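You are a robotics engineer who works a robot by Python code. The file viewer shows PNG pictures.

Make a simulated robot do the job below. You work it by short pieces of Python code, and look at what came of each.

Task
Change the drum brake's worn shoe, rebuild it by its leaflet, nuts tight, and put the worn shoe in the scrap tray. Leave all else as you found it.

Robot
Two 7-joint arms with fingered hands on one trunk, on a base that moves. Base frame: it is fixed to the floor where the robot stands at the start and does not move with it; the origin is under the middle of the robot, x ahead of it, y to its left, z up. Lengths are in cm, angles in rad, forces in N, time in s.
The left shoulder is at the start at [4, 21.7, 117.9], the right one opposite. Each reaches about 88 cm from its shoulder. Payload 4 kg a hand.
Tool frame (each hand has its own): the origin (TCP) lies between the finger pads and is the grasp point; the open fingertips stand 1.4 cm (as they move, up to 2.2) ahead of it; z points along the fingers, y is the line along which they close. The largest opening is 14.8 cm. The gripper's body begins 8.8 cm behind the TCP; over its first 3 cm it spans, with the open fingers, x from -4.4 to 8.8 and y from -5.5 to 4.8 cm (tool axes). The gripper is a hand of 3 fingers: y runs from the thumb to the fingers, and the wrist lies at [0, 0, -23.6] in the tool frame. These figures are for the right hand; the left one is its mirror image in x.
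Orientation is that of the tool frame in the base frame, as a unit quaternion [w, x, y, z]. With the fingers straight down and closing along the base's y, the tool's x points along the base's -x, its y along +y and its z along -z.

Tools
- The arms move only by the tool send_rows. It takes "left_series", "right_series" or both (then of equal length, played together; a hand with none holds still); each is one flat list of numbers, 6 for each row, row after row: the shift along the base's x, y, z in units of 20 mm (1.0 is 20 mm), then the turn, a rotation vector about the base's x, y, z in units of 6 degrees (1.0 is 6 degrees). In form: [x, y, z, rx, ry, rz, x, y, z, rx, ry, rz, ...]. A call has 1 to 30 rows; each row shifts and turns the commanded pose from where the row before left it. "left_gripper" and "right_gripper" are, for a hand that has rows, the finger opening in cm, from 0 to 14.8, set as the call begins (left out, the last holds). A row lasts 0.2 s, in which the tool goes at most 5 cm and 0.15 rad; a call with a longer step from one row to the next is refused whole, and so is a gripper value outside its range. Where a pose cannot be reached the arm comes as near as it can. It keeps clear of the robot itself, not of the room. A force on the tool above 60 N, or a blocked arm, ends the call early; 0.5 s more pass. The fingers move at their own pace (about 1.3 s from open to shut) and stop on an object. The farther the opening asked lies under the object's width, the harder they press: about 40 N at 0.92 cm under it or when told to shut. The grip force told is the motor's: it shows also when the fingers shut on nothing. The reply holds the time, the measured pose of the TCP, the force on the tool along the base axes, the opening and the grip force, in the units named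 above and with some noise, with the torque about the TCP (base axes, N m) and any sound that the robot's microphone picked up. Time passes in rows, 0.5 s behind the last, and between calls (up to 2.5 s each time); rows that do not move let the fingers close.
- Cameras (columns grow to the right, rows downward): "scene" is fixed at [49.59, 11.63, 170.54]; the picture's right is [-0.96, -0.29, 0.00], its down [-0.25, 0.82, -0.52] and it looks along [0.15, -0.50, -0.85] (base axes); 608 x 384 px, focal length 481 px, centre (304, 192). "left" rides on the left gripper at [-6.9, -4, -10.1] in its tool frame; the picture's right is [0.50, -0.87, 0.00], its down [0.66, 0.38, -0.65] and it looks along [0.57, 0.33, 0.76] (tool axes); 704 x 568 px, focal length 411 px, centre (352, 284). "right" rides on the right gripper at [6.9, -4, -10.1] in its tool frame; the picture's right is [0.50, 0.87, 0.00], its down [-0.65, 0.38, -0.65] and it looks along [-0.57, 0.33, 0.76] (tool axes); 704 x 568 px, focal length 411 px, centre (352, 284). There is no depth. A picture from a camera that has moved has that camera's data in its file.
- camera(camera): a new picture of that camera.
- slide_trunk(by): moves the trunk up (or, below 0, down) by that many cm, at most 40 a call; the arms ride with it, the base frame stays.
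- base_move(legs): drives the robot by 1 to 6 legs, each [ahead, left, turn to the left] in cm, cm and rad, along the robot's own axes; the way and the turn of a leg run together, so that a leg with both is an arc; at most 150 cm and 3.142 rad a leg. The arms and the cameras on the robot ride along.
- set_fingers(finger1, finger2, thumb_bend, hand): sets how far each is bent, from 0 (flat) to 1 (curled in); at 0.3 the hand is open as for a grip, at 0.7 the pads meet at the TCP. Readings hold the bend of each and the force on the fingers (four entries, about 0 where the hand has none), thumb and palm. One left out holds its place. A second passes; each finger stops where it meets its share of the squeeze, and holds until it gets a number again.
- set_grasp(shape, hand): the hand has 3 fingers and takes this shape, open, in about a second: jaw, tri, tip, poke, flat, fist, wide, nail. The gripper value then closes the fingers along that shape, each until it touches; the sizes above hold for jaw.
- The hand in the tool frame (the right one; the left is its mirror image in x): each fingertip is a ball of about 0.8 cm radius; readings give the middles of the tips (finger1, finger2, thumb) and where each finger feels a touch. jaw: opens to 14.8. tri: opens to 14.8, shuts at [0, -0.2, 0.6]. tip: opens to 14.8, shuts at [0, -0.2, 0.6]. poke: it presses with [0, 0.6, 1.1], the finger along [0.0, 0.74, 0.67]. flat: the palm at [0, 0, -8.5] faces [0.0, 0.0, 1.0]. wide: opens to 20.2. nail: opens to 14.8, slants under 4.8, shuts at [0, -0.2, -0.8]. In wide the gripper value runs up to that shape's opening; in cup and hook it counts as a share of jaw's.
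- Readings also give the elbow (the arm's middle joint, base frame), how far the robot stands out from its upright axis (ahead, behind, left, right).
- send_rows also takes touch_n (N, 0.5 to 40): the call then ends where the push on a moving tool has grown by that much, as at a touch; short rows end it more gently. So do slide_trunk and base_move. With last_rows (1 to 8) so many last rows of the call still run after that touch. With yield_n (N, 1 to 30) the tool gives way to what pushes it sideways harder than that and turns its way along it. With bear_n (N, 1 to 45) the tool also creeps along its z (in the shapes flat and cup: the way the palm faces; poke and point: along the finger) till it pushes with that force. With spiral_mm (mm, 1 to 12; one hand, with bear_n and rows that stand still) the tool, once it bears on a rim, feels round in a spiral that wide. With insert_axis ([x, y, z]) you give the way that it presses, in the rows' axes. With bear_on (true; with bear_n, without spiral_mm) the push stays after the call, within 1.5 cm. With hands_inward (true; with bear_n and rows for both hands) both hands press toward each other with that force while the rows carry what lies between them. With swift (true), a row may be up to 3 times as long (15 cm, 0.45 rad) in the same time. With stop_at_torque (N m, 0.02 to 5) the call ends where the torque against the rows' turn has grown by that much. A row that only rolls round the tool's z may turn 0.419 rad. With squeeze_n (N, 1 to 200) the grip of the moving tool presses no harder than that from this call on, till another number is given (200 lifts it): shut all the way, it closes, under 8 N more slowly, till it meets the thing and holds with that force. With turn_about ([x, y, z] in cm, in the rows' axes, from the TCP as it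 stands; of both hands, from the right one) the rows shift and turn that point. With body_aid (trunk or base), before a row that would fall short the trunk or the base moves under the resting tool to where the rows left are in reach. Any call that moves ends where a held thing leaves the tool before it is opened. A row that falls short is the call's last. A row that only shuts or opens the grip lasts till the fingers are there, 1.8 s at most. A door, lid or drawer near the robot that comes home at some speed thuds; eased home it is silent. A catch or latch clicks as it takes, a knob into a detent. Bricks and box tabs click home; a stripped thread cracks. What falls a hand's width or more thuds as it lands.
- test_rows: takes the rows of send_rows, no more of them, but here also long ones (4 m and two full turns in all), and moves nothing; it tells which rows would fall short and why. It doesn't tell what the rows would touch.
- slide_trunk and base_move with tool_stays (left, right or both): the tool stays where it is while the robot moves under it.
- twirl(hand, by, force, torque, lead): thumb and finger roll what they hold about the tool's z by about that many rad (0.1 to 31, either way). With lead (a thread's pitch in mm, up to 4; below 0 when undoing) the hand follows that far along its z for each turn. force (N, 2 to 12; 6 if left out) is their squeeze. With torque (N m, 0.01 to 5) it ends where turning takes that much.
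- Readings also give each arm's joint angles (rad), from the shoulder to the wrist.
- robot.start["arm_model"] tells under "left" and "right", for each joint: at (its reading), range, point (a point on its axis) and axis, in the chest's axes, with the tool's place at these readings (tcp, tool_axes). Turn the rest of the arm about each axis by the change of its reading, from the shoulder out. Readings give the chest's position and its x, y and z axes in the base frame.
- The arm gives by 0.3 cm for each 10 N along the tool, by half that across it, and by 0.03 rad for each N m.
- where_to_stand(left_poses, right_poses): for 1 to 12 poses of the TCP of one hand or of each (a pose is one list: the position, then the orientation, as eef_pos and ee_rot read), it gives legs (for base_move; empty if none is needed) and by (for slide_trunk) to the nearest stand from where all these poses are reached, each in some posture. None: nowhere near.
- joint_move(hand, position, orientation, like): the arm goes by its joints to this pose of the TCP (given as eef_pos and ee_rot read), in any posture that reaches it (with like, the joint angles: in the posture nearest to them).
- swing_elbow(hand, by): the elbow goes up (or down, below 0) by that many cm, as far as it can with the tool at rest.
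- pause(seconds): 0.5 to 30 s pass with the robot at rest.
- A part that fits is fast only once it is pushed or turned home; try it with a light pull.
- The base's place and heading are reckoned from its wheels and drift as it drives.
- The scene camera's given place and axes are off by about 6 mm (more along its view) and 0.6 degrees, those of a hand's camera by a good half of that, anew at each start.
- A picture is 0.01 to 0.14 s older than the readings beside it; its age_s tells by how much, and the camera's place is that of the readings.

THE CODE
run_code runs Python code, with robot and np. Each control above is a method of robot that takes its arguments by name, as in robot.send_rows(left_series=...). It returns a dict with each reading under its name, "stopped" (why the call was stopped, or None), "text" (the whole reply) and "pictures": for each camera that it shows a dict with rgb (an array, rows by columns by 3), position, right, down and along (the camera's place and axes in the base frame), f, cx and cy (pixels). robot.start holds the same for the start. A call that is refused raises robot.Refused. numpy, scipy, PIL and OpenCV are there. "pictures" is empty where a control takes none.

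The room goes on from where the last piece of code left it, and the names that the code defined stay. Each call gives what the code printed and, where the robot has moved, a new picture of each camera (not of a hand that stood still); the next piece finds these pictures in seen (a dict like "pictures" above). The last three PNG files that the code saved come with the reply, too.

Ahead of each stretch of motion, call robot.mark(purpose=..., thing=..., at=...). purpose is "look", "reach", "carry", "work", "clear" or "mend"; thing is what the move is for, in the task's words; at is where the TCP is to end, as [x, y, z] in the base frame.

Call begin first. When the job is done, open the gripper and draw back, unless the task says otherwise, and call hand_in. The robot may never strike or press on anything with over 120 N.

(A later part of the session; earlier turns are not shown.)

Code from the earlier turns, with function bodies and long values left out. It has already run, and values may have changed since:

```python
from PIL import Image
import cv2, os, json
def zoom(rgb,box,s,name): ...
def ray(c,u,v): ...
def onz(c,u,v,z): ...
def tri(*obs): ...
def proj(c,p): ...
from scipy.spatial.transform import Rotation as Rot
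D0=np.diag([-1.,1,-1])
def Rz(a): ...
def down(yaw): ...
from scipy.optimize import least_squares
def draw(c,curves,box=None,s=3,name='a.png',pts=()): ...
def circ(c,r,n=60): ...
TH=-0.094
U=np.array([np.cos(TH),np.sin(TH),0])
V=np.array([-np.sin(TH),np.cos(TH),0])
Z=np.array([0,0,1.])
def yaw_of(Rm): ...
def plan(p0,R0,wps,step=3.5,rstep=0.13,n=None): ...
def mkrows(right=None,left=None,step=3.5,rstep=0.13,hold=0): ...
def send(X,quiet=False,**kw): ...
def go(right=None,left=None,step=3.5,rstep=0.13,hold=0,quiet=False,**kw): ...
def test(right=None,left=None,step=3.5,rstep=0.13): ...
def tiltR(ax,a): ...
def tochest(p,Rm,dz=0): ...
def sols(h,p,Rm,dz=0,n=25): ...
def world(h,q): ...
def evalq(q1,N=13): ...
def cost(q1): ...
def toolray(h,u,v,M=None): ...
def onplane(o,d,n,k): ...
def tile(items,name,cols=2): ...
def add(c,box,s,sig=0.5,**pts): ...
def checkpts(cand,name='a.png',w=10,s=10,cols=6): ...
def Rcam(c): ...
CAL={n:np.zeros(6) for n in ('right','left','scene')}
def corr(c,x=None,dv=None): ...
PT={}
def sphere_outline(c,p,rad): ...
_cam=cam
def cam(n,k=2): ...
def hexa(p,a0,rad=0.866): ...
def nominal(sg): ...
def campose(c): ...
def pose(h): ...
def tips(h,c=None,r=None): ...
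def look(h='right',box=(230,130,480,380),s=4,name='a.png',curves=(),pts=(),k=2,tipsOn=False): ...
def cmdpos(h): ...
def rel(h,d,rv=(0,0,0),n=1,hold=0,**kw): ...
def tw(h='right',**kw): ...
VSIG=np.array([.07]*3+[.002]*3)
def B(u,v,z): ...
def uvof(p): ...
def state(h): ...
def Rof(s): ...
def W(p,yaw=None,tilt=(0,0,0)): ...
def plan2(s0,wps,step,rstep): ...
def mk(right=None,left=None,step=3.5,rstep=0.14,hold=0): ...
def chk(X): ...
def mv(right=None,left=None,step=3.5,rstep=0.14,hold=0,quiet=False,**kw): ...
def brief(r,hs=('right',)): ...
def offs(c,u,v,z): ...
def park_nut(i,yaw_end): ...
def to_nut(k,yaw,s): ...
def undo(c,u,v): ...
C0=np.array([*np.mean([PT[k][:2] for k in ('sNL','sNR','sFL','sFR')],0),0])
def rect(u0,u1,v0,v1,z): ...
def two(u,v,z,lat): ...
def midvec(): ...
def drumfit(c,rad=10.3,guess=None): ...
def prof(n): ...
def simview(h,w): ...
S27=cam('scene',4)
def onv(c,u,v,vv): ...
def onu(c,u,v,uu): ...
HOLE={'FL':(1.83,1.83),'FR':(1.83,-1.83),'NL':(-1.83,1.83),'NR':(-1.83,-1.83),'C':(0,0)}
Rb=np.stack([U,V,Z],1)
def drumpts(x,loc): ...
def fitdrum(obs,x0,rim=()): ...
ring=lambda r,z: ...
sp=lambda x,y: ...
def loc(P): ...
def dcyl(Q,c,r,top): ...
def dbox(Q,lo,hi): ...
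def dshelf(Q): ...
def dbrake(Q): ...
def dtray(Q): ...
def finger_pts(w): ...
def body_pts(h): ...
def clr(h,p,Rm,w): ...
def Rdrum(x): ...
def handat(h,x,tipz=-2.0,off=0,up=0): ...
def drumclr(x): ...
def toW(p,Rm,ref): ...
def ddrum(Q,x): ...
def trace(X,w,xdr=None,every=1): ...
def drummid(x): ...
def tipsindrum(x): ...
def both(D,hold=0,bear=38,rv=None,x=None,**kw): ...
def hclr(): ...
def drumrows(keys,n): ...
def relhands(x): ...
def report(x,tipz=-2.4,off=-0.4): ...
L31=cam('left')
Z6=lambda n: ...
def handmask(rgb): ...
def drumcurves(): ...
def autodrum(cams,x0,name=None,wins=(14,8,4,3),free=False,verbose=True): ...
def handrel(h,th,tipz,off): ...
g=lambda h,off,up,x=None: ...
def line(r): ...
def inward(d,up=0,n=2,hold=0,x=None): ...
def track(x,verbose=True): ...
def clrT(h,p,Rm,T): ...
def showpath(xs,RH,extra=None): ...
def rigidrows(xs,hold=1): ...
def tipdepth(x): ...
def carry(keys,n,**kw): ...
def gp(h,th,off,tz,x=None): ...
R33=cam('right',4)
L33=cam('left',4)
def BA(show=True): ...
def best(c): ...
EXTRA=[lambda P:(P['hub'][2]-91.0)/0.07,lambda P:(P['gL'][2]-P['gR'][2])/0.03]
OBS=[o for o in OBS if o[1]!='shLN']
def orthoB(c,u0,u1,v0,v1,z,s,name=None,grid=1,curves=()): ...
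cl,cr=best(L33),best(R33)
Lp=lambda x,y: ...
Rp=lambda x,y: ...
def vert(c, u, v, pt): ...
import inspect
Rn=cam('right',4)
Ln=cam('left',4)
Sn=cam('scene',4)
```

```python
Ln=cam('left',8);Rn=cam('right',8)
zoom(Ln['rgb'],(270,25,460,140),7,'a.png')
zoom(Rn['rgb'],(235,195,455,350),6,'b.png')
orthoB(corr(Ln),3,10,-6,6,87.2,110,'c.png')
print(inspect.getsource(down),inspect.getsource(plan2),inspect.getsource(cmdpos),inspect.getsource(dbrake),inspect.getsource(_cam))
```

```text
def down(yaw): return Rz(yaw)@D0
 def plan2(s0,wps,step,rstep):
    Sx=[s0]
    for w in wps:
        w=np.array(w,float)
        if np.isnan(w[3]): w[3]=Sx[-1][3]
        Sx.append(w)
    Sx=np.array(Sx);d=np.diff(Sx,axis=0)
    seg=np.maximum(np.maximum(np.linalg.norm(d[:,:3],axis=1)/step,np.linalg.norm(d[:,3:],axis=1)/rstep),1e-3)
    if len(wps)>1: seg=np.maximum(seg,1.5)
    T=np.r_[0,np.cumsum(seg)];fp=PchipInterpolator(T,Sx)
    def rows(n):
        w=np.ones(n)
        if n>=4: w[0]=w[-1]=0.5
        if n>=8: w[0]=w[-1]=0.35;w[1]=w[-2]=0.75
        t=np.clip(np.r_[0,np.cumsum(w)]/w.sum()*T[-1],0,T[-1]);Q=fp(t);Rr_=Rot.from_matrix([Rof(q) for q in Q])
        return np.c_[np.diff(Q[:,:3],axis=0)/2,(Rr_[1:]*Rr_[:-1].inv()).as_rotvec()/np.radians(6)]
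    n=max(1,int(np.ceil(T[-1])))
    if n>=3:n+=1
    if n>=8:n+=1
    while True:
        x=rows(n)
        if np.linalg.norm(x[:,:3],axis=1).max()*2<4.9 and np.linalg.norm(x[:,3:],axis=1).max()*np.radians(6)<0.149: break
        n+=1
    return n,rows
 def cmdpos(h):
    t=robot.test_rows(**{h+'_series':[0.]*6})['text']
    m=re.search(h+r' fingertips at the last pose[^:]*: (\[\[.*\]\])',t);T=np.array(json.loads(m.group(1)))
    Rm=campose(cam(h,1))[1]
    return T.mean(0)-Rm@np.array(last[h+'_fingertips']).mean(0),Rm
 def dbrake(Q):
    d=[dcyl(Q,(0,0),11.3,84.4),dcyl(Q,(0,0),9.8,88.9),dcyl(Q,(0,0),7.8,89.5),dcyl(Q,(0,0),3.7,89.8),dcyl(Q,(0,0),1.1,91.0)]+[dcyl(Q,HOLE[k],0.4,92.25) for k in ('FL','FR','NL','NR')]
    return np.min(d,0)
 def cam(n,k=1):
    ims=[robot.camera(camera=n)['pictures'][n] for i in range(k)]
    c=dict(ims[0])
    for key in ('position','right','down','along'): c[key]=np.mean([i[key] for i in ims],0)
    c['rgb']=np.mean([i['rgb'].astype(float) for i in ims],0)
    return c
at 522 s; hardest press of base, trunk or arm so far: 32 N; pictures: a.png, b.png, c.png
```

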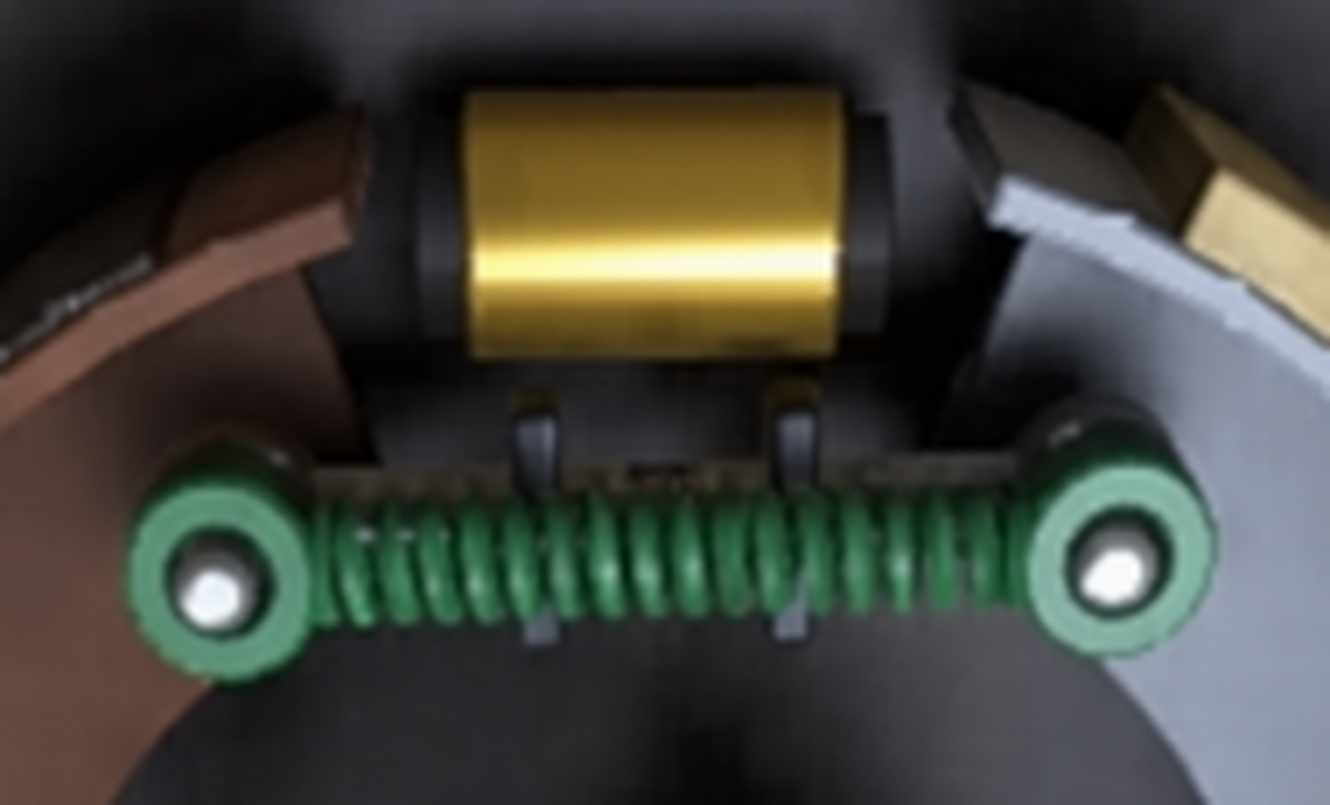

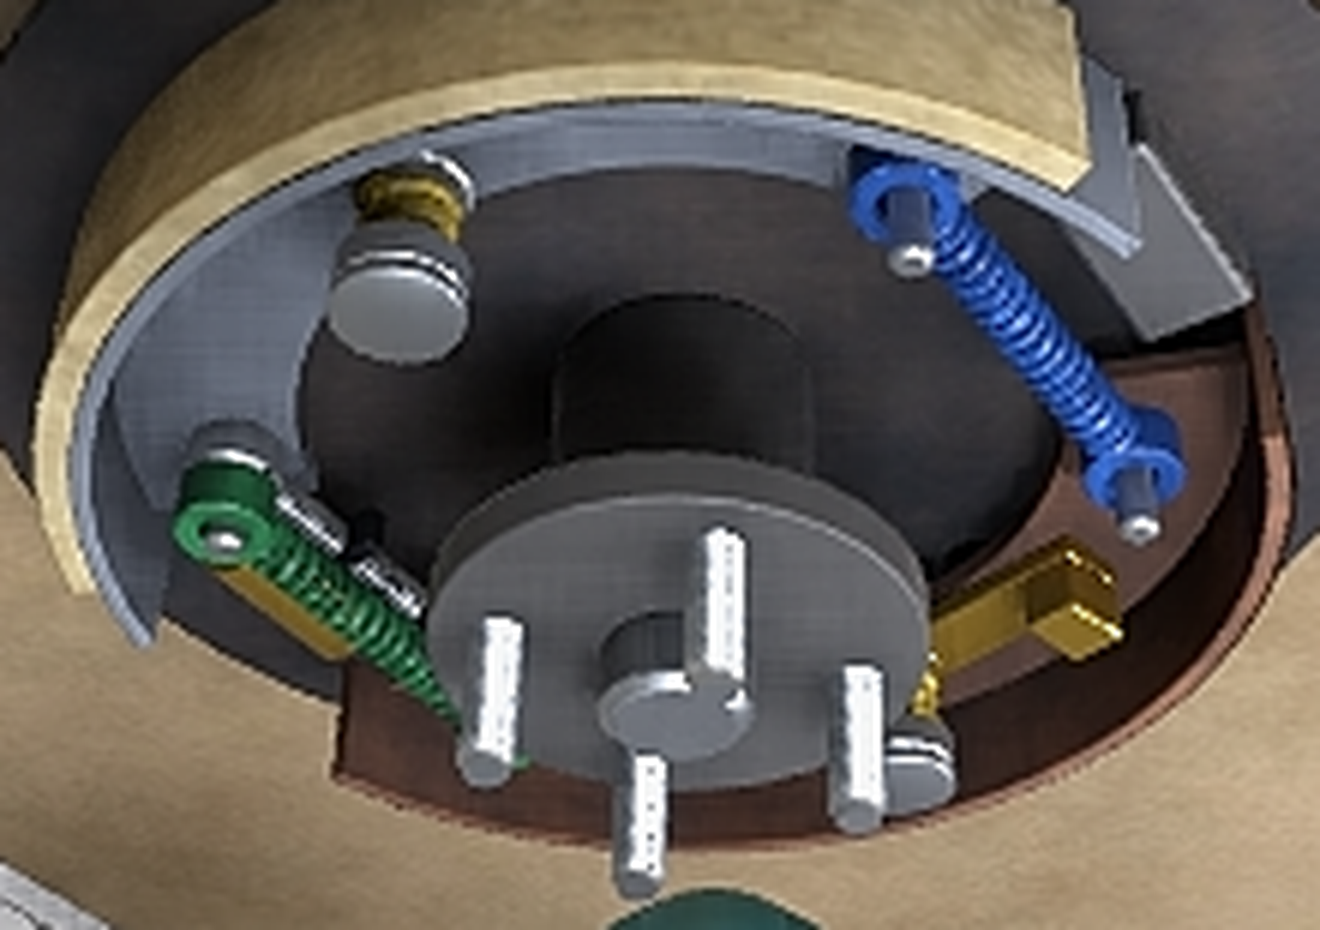

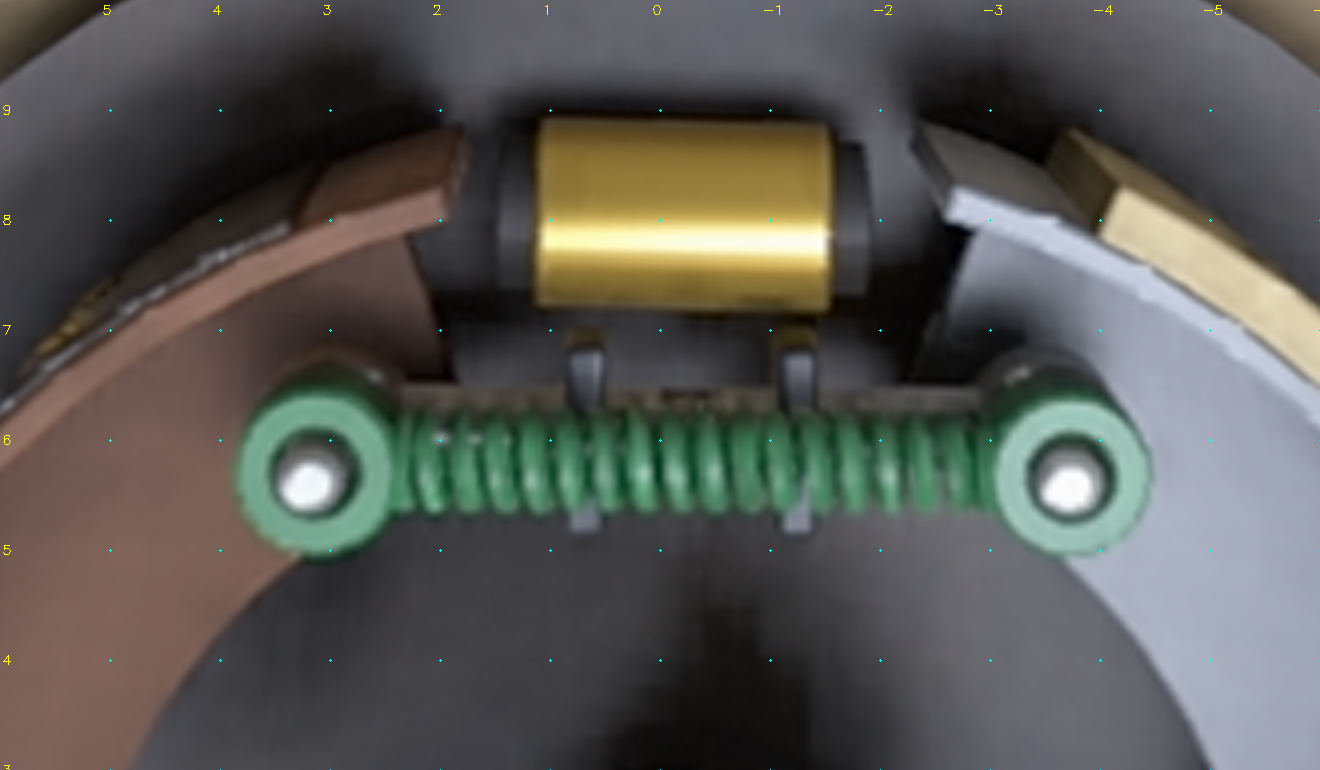

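```python
cl=corr(Ln);cr=corr(Rn)
def pl(x,y): return (270+x/7,25+y/7)
def pr(x,y): return (235+x/6,195+y/6)
def line2(c,uv):
    o,d=ray(c,*uv);o=uvof(o);d=Rb.T@d;return o,d
def dist(c,uv,uc,zc):
    o,d=line2(c,uv);n=np.cross(d,[0,1,0]);n/=np.linalg.norm(n);return (np.array([uc,0,zc])-o)@n
f=lambda x:[abs(dist(cl,pl(655,90),*x[:2]))-x[2],abs(dist(cl,pl(655,357),*x[:2]))-x[2],abs(dist(cr,pr(270,613),*x[:2]))-x[2]]
print('cyl',least_squares(f,[7.7,85.5,0.9]).x)
for a,b in (((679/2,574/2),pr(1250,295)),((679/2,547/2),pr(1150,338)),((769/2,572/2),pr(1142,148))):
    p,e=tri((cl,*a),(cr,*b));print(uvof(p),e)
# flange
draw(cr,[circ(B(0,0,89.8),3.0),circ(B(0,0,89.8),3.3),circ(B(0,0,89.1),3.0),circ(B(0,0,88.0),8.4),circ(B(0,0,86.0),5.4)],(235,195,455,350),6,'b.png')
draw(cl,[circ(B(0,0,89.8),3.0),circ(B(0,0,89.8),3.3),circ(B(0,0,89.1),3.0),circ(B(0,0,88.0),8.4),circ(B(0,0,86.0),5.4)],(200,20,530,320),4,'a.png')
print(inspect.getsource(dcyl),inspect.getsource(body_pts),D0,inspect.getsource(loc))
```

```text
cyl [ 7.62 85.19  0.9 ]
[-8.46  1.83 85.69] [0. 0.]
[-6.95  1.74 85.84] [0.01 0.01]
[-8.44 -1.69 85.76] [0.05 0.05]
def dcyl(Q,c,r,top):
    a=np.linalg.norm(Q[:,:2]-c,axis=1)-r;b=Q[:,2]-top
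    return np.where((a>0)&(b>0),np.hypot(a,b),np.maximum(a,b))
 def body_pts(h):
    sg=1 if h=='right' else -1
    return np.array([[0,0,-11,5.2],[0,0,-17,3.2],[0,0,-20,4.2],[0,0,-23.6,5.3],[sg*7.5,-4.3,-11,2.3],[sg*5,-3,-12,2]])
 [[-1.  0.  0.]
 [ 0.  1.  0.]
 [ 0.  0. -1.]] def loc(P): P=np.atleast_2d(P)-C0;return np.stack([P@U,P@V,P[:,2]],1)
at 522 s; hardest press of base, trunk or arm so far: 32 N; pictures: b.png, a.png
```

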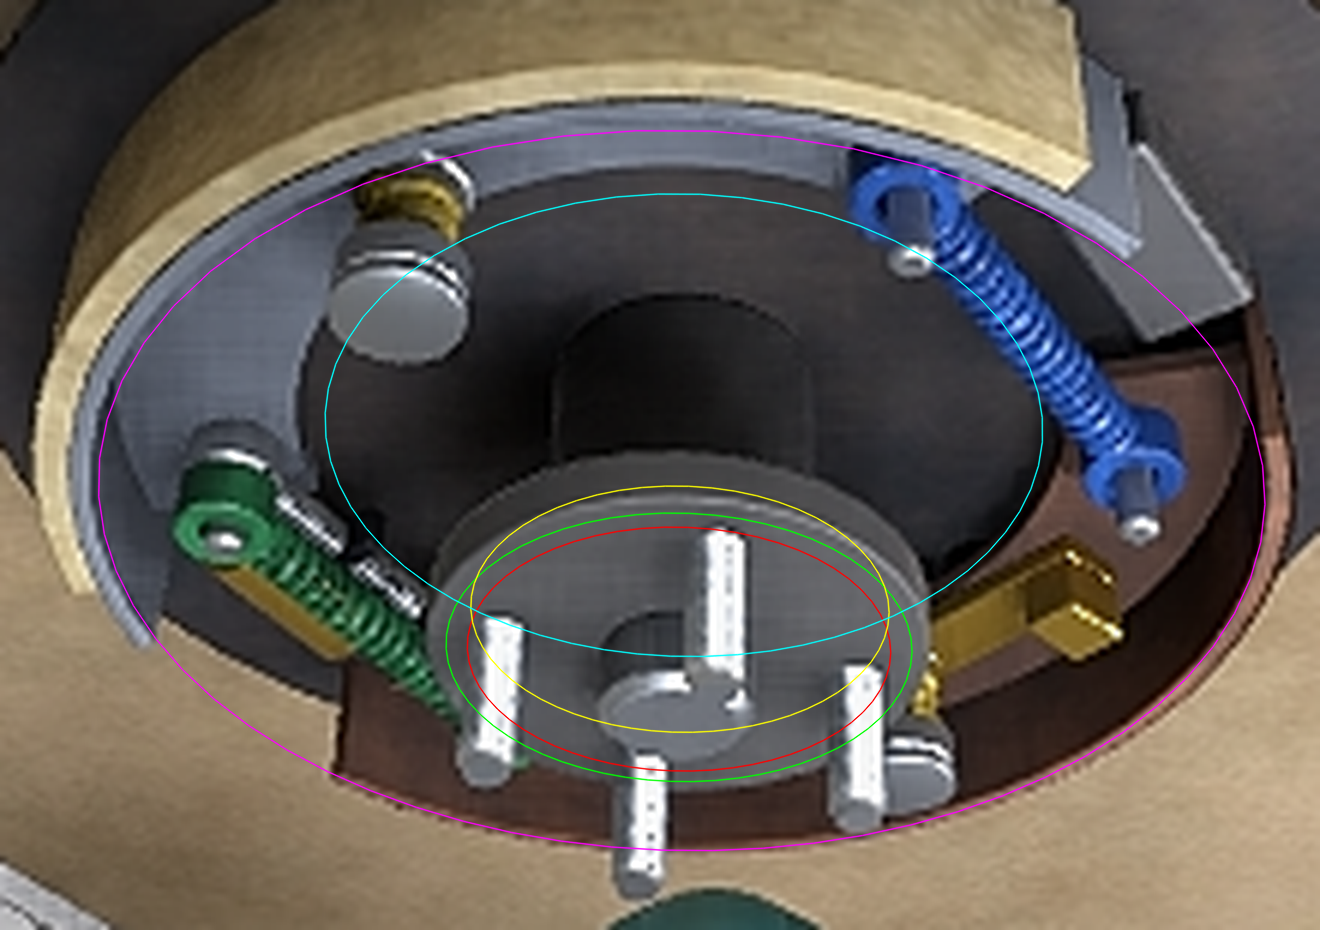

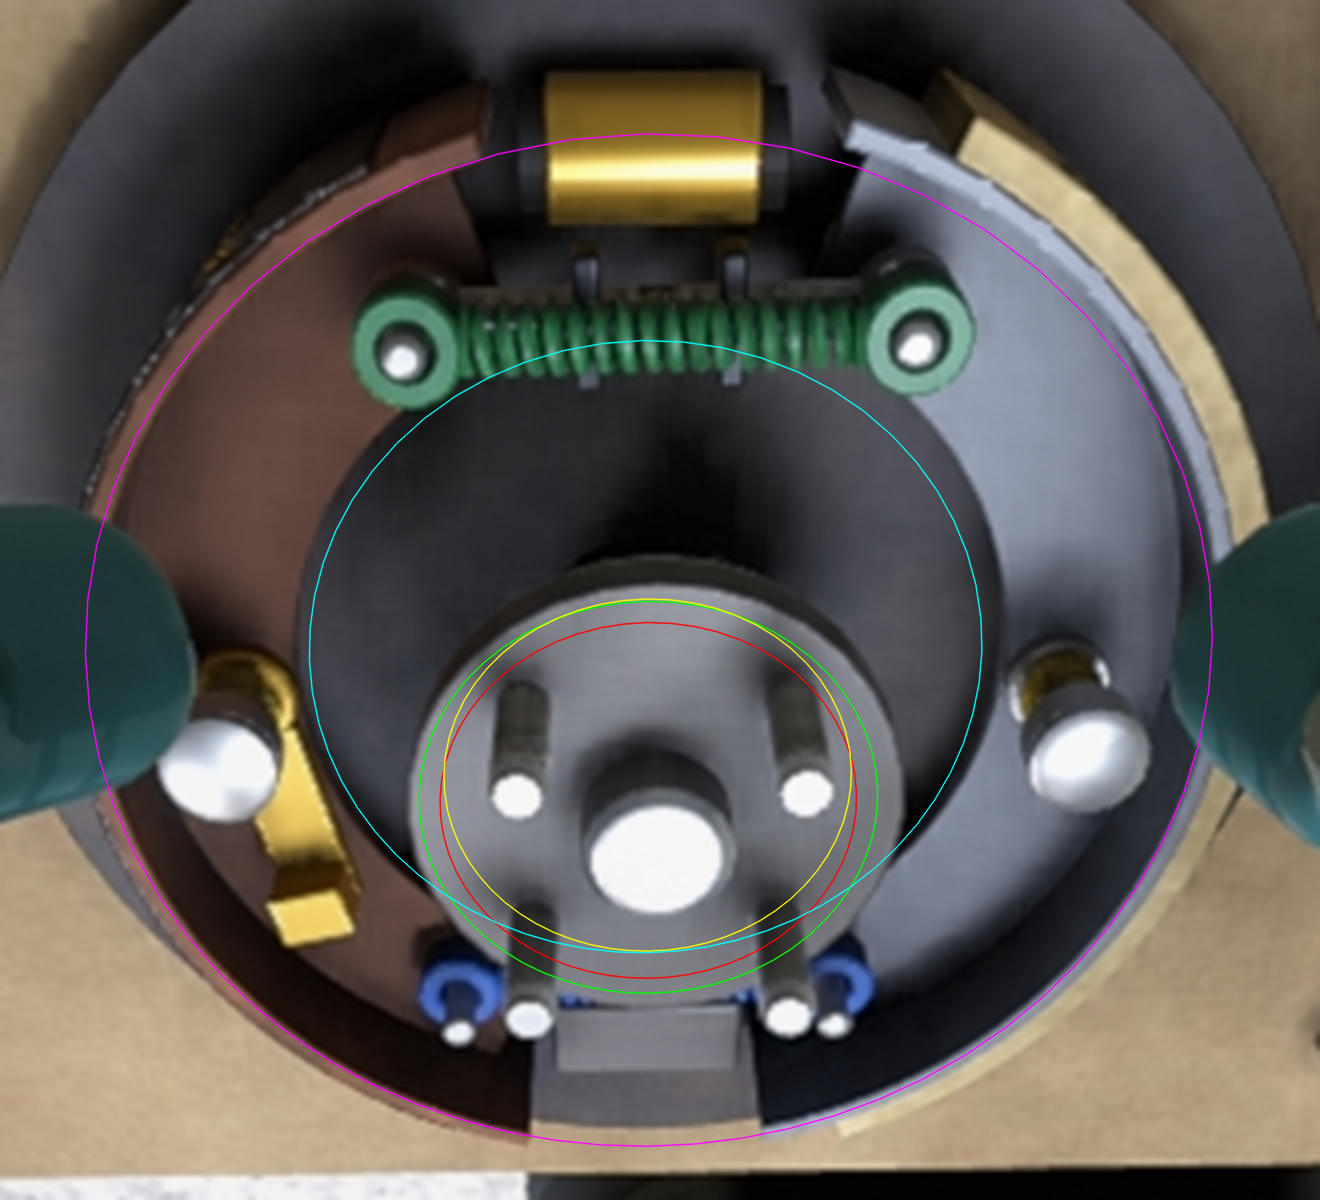

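```python
def dbox(Q,lo,hi):
    d=np.maximum(np.array(lo)-Q,Q-np.array(hi));return np.linalg.norm(np.maximum(d,0),axis=1)+np.minimum(d.max(1),0)
def dcz(Q,c,r,z0,z1):
    a=np.linalg.norm(Q[:,:2]-c,axis=1)-r;b=np.maximum(z0-Q[:,2],Q[:,2]-z1)
    return np.where((a>0)&(b>0),np.hypot(a,b),np.maximum(a,b))
def darc(Q,r0,r1,a0,a1,z0,z1):
    r=np.hypot(Q[:,0],Q[:,1]);a=np.arctan2(Q[:,1],Q[:,0]);m=(a0+a1)/2
    da=np.abs((a-m+np.pi)%(2*np.pi)-np.pi)-(a1-a0)/2
    x=np.where(da>0,r*np.cos(np.minimum(da,np.pi/2)),r);y=np.where(da>0,r*np.sin(np.minimum(da,np.pi/2)),da*r)
    d=np.stack([np.maximum(r0-x,x-r1),y,np.maximum(z0-Q[:,2],Q[:,2]-z1)],1)
    return np.linalg.norm(np.maximum(d,0),axis=1)+np.minimum(d.max(1),0)
d2r=np.radians
def parts(Q,skip=()):
    D={'flange':dcz(Q,(0,-0.03),3.6,88.9,89.8),'hub':np.minimum(dcz(Q,(0,0),1.9,84,89),dcz(Q,(0,0),1.1,89,91)),
       'studs':np.min([dcz(Q,HOLE[k],0.4,89,92.25) for k in ('FL','FR','NL','NR')],0),
       'rimL':darc(Q,8.35,8.85,d2r(12.5),d2r(165),84.8,88.05),'rimR':darc(Q,8.4,9.3,d2r(-167),d2r(-16.5),84.8,88.05),
       'webL':darc(Q,5.55,8.4,d2r(14),d2r(165),85.4,86.0),'webR':darc(Q,5.6,8.4,d2r(-167),d2r(-17),85.4,86.0),
       'wcyl':np.hypot(np.maximum(np.hypot(Q[:,0]-7.62,Q[:,2]-85.2)-0.9,0),np.maximum(np.abs(Q[:,1]+0.2)-1.7,0)),
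       'anchor':dbox(Q,(-8.45,-1.72,84),(-6.95,1.8,85.8)),
       'cupL':dcz(Q,(0.14,6.5),0.87,86,88.5),'cupR':dcz(Q,(-0.06,-6.57),0.87,86,88.55),
       'pins':np.min([dcz(Q,uvof(PT[k])[:2],0.25,86,87.8) for k in ('pFL','pFR','pNL','pNR')],0),
       'knob':dcz(Q,(-3.45,5.82),0.75,86,87.4),
       'plate':dcz(Q,(0,0),11.3,83,84.3)}
    return {k:v for k,v in D.items() if k not in skip}
def fdense(w):
    F=finger_pts(w).reshape(3,6,4);t=np.linspace(0,5,21)
    F=np.array([[np.interp(t,np.arange(6),f[:,j]) for j in range(4)] for f in F]).transpose(0,2,1).reshape(-1,4)
    return F
def fclr(h,w_,op,skip=(),n=4):
    A=np.r_[fdense(op),body_pts(h)];Q=loc(w_[:3]+A[:,:3]@Rof(w_).T)
    D={k:(v-A[:,3]).min() for k,v in parts(Q,skip).items()}
    return [(k,round(float(v),2)) for k,v in sorted(D.items(),key=lambda kv:kv[1])[:n]]
def rodW(c,az,yaw,tilt,dz=0.35,off=0.40):
    # c: rod centre (world), az: world azimuth of the single finger, tilt: wrist leans toward az
    e=np.array([np.cos(az),np.sin(az),0]);tv=np.cross(Z,e)*tilt
    w_=W(c,yaw,tv);Rm=Rof(w_);zt=Rm[:,2];et=Rot.from_rotvec(tv).apply(e)
    w_[:3]=c+Z*dz-et*off-zt*0.6
    return w_
GC=B(5.825,-0.26,87.19)
for tl in (0,5,10,15):
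    w_=rodW(GC,TH,1.477,d2r(tl))
    print(tl,uvof(w_[:3]).round(2),[ (op,fclr('left',w_,op)) for op in (1.7,2.8)])
def simimg(h,w_,op,objs,name=None):
    c=simview(h,w_);im=np.full((568,704,3),60,np.uint8)
    for cv_ in objs: cv2.polylines(im,[np.round(proj(c,cv_)).astype(np.int32)],False,(0,255,0),1,cv2.LINE_AA)
    ov=im.copy()
    for f in fdense(op):
        p=w_[:3]+Rof(w_)@f[:3];z=(p-c['position'])@c['along']
        cv2.circle(ov,tuple(int(x) for x in proj(c,p)),int(411*f[3]/z),(0,140,140),-1)
    return (0.3*im+0.7*ov).astype(np.uint8)
objs=[circ(PT[k],r) for k in ('gL','gR') for r in (0.37,0.7)]+[np.array([PT['gL']-0.4*Z,PT['gR']-0.4*Z]),circ(B(0,0,89.8),3.6)]
Image.fromarray(np.hstack([simimg('left',rodW(GC,TH,y,d2r(6)),1.6,objs)[60:460,130:580] for y in (-0.618,1.477,3.571)])).save('a.png')
```

```text
0 [ 5.43 -0.26 88.14] [(1.7, [('flange', -0.05), ('wcyl', 0.57), ('studs', 0.67), ('webR', 0.8)]), (2.8, [('flange', -0.05), ('wcyl', 0.55), ('studs', 0.66), ('pins', 0.75)])]
5 [ 5.48 -0.26 88.17] [(1.7, [('flange', 0.05), ('wcyl', 0.45), ('pins', 0.8), ('webR', 0.9)]), (2.8, [('flange', 0.03), ('wcyl', 0.38), ('pins', 0.73), ('studs', 0.81)])]
10 [ 5.54 -0.26 88.2 ] [(1.7, [('flange', 0.16), ('wcyl', 0.33), ('pins', 0.79), ('webR', 0.99)]), (2.8, [('flange', 0.13), ('wcyl', 0.21), ('pins', 0.72), ('studs', 0.93)])]
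15 [ 5.59 -0.26 88.22] [(1.7, [('wcyl', 0.22), ('flange', 0.26), ('pins', 0.79), ('rimL', 1.02)]), (2.8, [('wcyl', 0.04), ('flange', 0.21), ('pins', 0.7), ('rimL', 1.06)])]
at 522 s; hardest press of base, trunk or arm so far: 32 N; pictures: a.png
```

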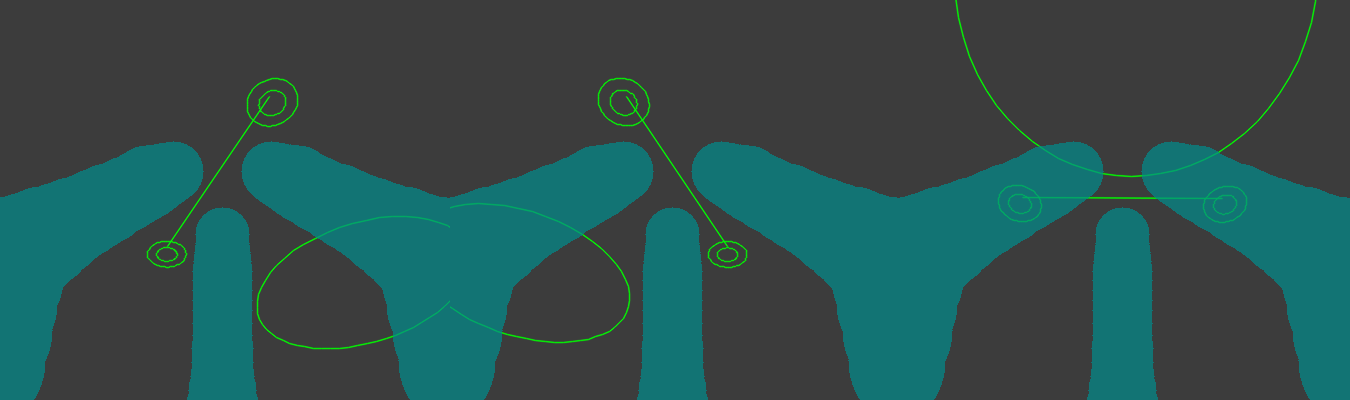

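```python
GC=B(5.825,-0.05,87.19)
WG=rodW(GC,TH,1.477,d2r(8),dz=0.33)
def back(w_,d): 
    x=w_.copy();x[:3]-=Rof(w_)[:,2]*d;return x
def up(w_,d,du=0,dv=0):
    x=w_.copy();x[:3]+=Z*d+U*du+V*dv;return x
for d in (0,1,2,3,4,5,6): print(d,fclr('left',back(WG,d),2.8))
robot.mark(purpose='reach',thing='green return spring',at=WG[:3].tolist())
r=mv(left=[back(WG,6.5),back(WG,2.0)],step=2.0,hold=1,left_gripper=2.8)
print(r['left_fingertips'])
L34=look('left',(200,90,520,400),4,'a.png',curves=[circ(PT[k],r_) for k in ('gL','gR') for r_ in (0.37,0.7)],k=4,tipsOn=True)
R34=look('right',(215,180,455,400),5,'b.png',k=4)
```

```text
0 [('flange', 0.2), ('wcyl', 0.25), ('pins', 0.67), ('rimL', 0.84)]
1 [('flange', 0.3), ('pins', 0.9), ('rimL', 0.94), ('studs', 1.07)]
2 [('flange', 0.43), ('studs', 1.2), ('rimL', 1.28), ('pins', 1.5)]
3 [('flange', 0.83), ('studs', 1.33), ('rimL', 1.94), ('rimR', 2.27)]
4 [('studs', 1.53), ('flange', 1.59), ('rimL', 2.76), ('rimR', 3.03)]
5 [('studs', 1.84), ('flange', 2.48), ('hub', 3.64), ('rimL', 3.65)]
6 [('studs', 2.29), ('flange', 3.41), ('hub', 4.21), ('rimL', 4.58)]
t=525.8 stop=None
 left p=[74.17, -37.05, 90.35] yaw=1.476 z=[-0.146, 0.015, -0.989] F=[0.6, -0.7, 0.3] T=[0.0, 0.01, -0.02] w=2.78 gf=0.1 ff=[0.0, 0.0, 0.1, 0.0, 0.0, 0.0]
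  >> hardest press of base, trunk or arm so far: 32 N
  >> stops so far: 1, the hardest at 89 N
[[-1.88, 1.07, 0.59], [1.87, 1.09, 0.67], [-0.02, -2.25, 0.59]]
settled left [ 74.05 -37.2   90.22] 1.474 [-0.144, 0.014, -0.989]
settled right [ 56.22 -50.71 101.96] 0.371 [0.13, 0.145, -0.981]
at 526 s; hardest press of base, trunk or arm so far: 32 N; pictures: scene, left, a.png, b.png
```

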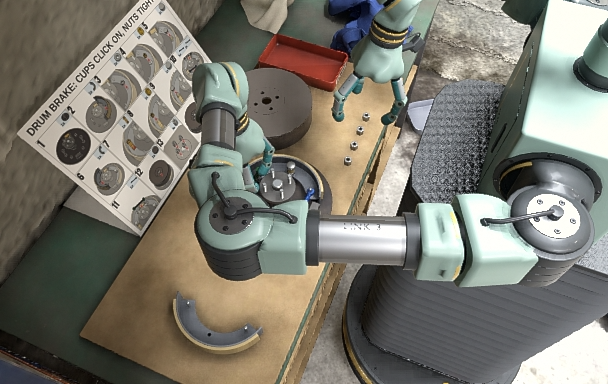

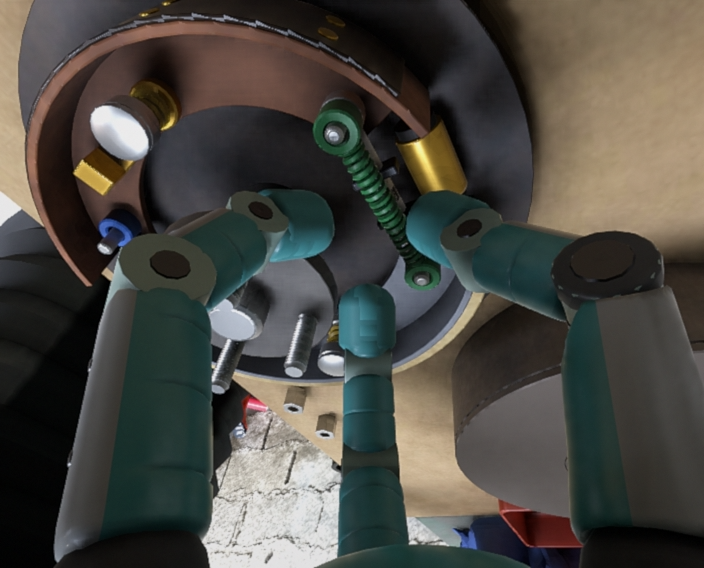

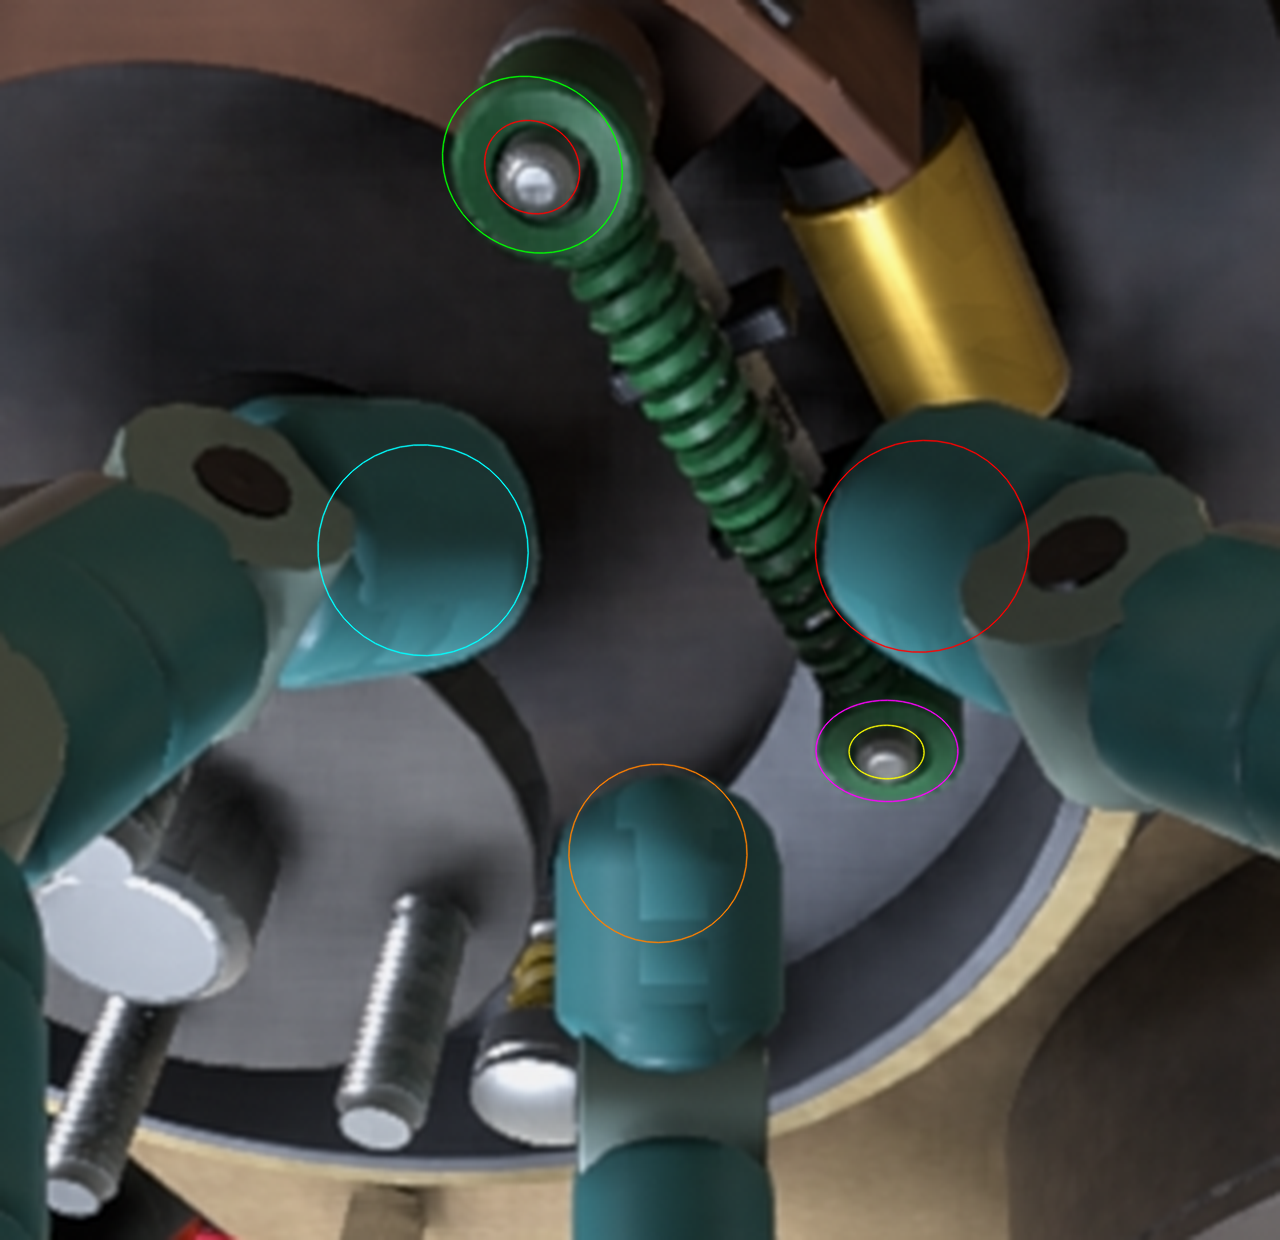

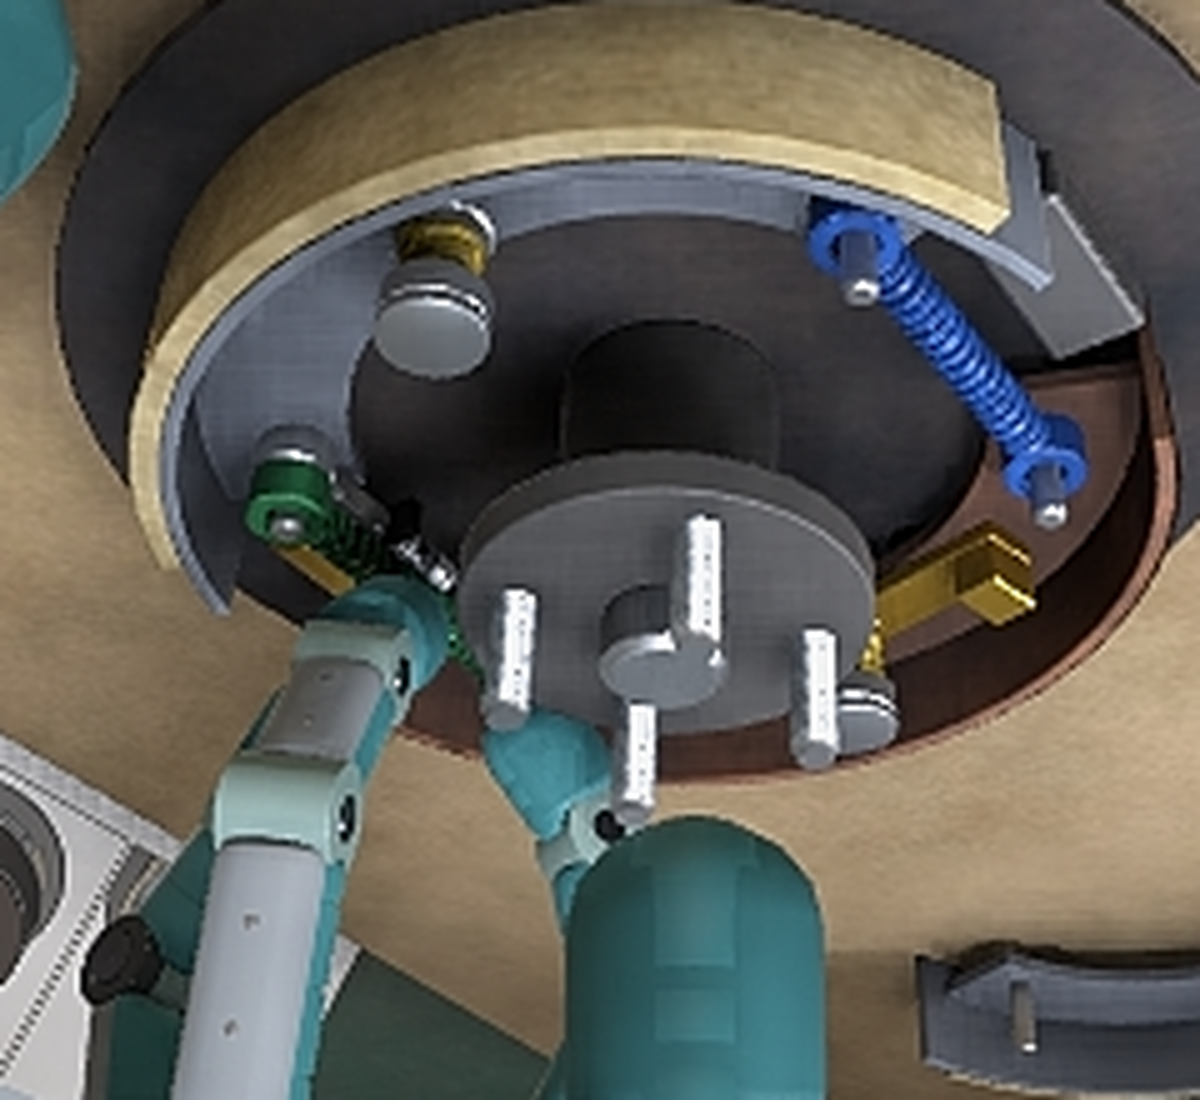

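```python
r=mv(left=[WG],step=0.7,hold=1,touch_n=3)
if not r['stopped']:
    r=rel('left',[0,0,0],hold=2,left_gripper=0,squeeze_n=10)
print(r['left_fingertips'],state('left'),WG)
L35=look('left',(200,50,520,360),4,'a.png',curves=[circ(PT[k],r_) for k in ('gL','gR') for r_ in (0.37,0.7)],k=4,tipsOn=True)
R35=look('right',(215,180,455,400),5,'b.png',k=4)
print(r['text'])
```

```text
t=527.2 stop=None
 left p=[74.08, -37.08, 88.21] yaw=1.476 z=[-0.138, 0.018, -0.99] F=[-0.1, -0.2, -0.2] T=[0.0, -0.02, 0.0] w=2.78 gf=0.1 ff=[0.0, 0.0, 0.1, 0.0, 0.0, 0.0]
  >> hardest press of base, trunk or arm so far: 32 N
  >> stops so far: 1, the hardest at 89 N
t=529.0 stop=None
 left p=[74.11, -37.07, 88.24] yaw=1.476 z=[-0.138, 0.018, -0.99] F=[0.8, -0.5, 1.2] T=[0.02, -0.03, -0.03] w=0.7 gf=4.9 ff=[0.0, 0.1, 0.1, 0.1, 4.3, 0.0]
  >> left_mean force: [0.0, -0.12, 0.45]
  >> left_touch: [-, -, [-0.07, -0.99, 0.89]]
  >> hardest press of base, trunk or arm so far: 32 N
  >> stops so far: 1, the hardest at 89 N
[[-0.62, 0.35, 0.46], [0.61, 0.4, 0.5], [0.02, -1.38, 0.65]] [ 74.17 -37.02  88.16   1.48   0.02   0.14   0.  ] [ 74.12 -36.99  88.17   1.48   0.01   0.14  -0.  ]
settled left [ 74.08 -37.04  88.39] 1.476 [-0.138, 0.016, -0.99]
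settled right [ 56.22 -50.72 101.96] 0.371 [0.13, 0.145, -0.981]
time_s: 529.0
left_eef_pos: [74.11, -37.07, 88.24]
left_ee_rot: [-0.045, -0.671, 0.738, 0.053]
left_force: [0.8, -0.5, 1.2]
left_mean force: [0.0, -0.12, 0.45]
left_wrist_torque: [0.02, -0.03, -0.03]
left_grip_width: 0.7
left_gripper_force: 4.9
left_shape: jaw
left_bend: [0.71, 0.7, 0.66]
left_finger forces: [0.0, 0.1, 0.1, 0.1, 4.3, 0.0]
left_fingertips: [[-0.62, 0.35, 0.46], [0.61, 0.4, 0.5], [0.02, -1.38, 0.65]]
left_touch: [-, -, [-0.07, -0.99, 0.89]]
left_joint angles: [1.497, 0.438, -1.649, 1.548, -2.098, 1.843, 0.524]
left_elbow: [64.55, -12.38, 115.23]
right_eef_pos: [56.21, -50.67, 102.13]
right_ee_rot: [0.077, -0.18, 0.979, 0.061]
right_force: [0.5, 0.2, -0.2]
right_mean force: [0.12, 0.19, -0.03]
right_wrist_torque: [-0.02, -0.03, -0.01]
right_grip_width: 8.43
right_gripper_force: 0.0
right_shape: tip
right_bend: [0.47, 0.47, 0.47]
right_finger forces: [0.0, 0.0, 0.1, 0.1, 0.1, 0.0]
right_fingertips: [[4.3, 2.49, 0.57], [-4.26, 2.52, 0.66], [-0.07, -5.03, 0.54]]
right_joint angles: [1.772, 0.457, -1.489, 2.377, -2.03, 1.747, 2.512]
right_elbow: [56.89, -81.66, 124.93]
left joints allow a turn about the tool's z of: [3.491, -2.967]
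trunk travel left (down, up): [-34.8, 15.8]
robot x, y, heading: [22.79, -43.71, -0.097]
stands out: [59.0, 27.6, 41.2, 41.6]
chest position: [23.64, -43.34, 117.86]
chest axes: [[0.9954, -0.0953, -0.0046], [0.0953, 0.9954, 0.0], [0.0046, -0.0005, 1.0]]
hardest press of base, trunk or arm so far: 32 N
stops so far: 1, the hardest at 89 N
at 529 s; hardest press of base, trunk or arm so far: 32 N; pictures: scene, left, a.png, b.png
```

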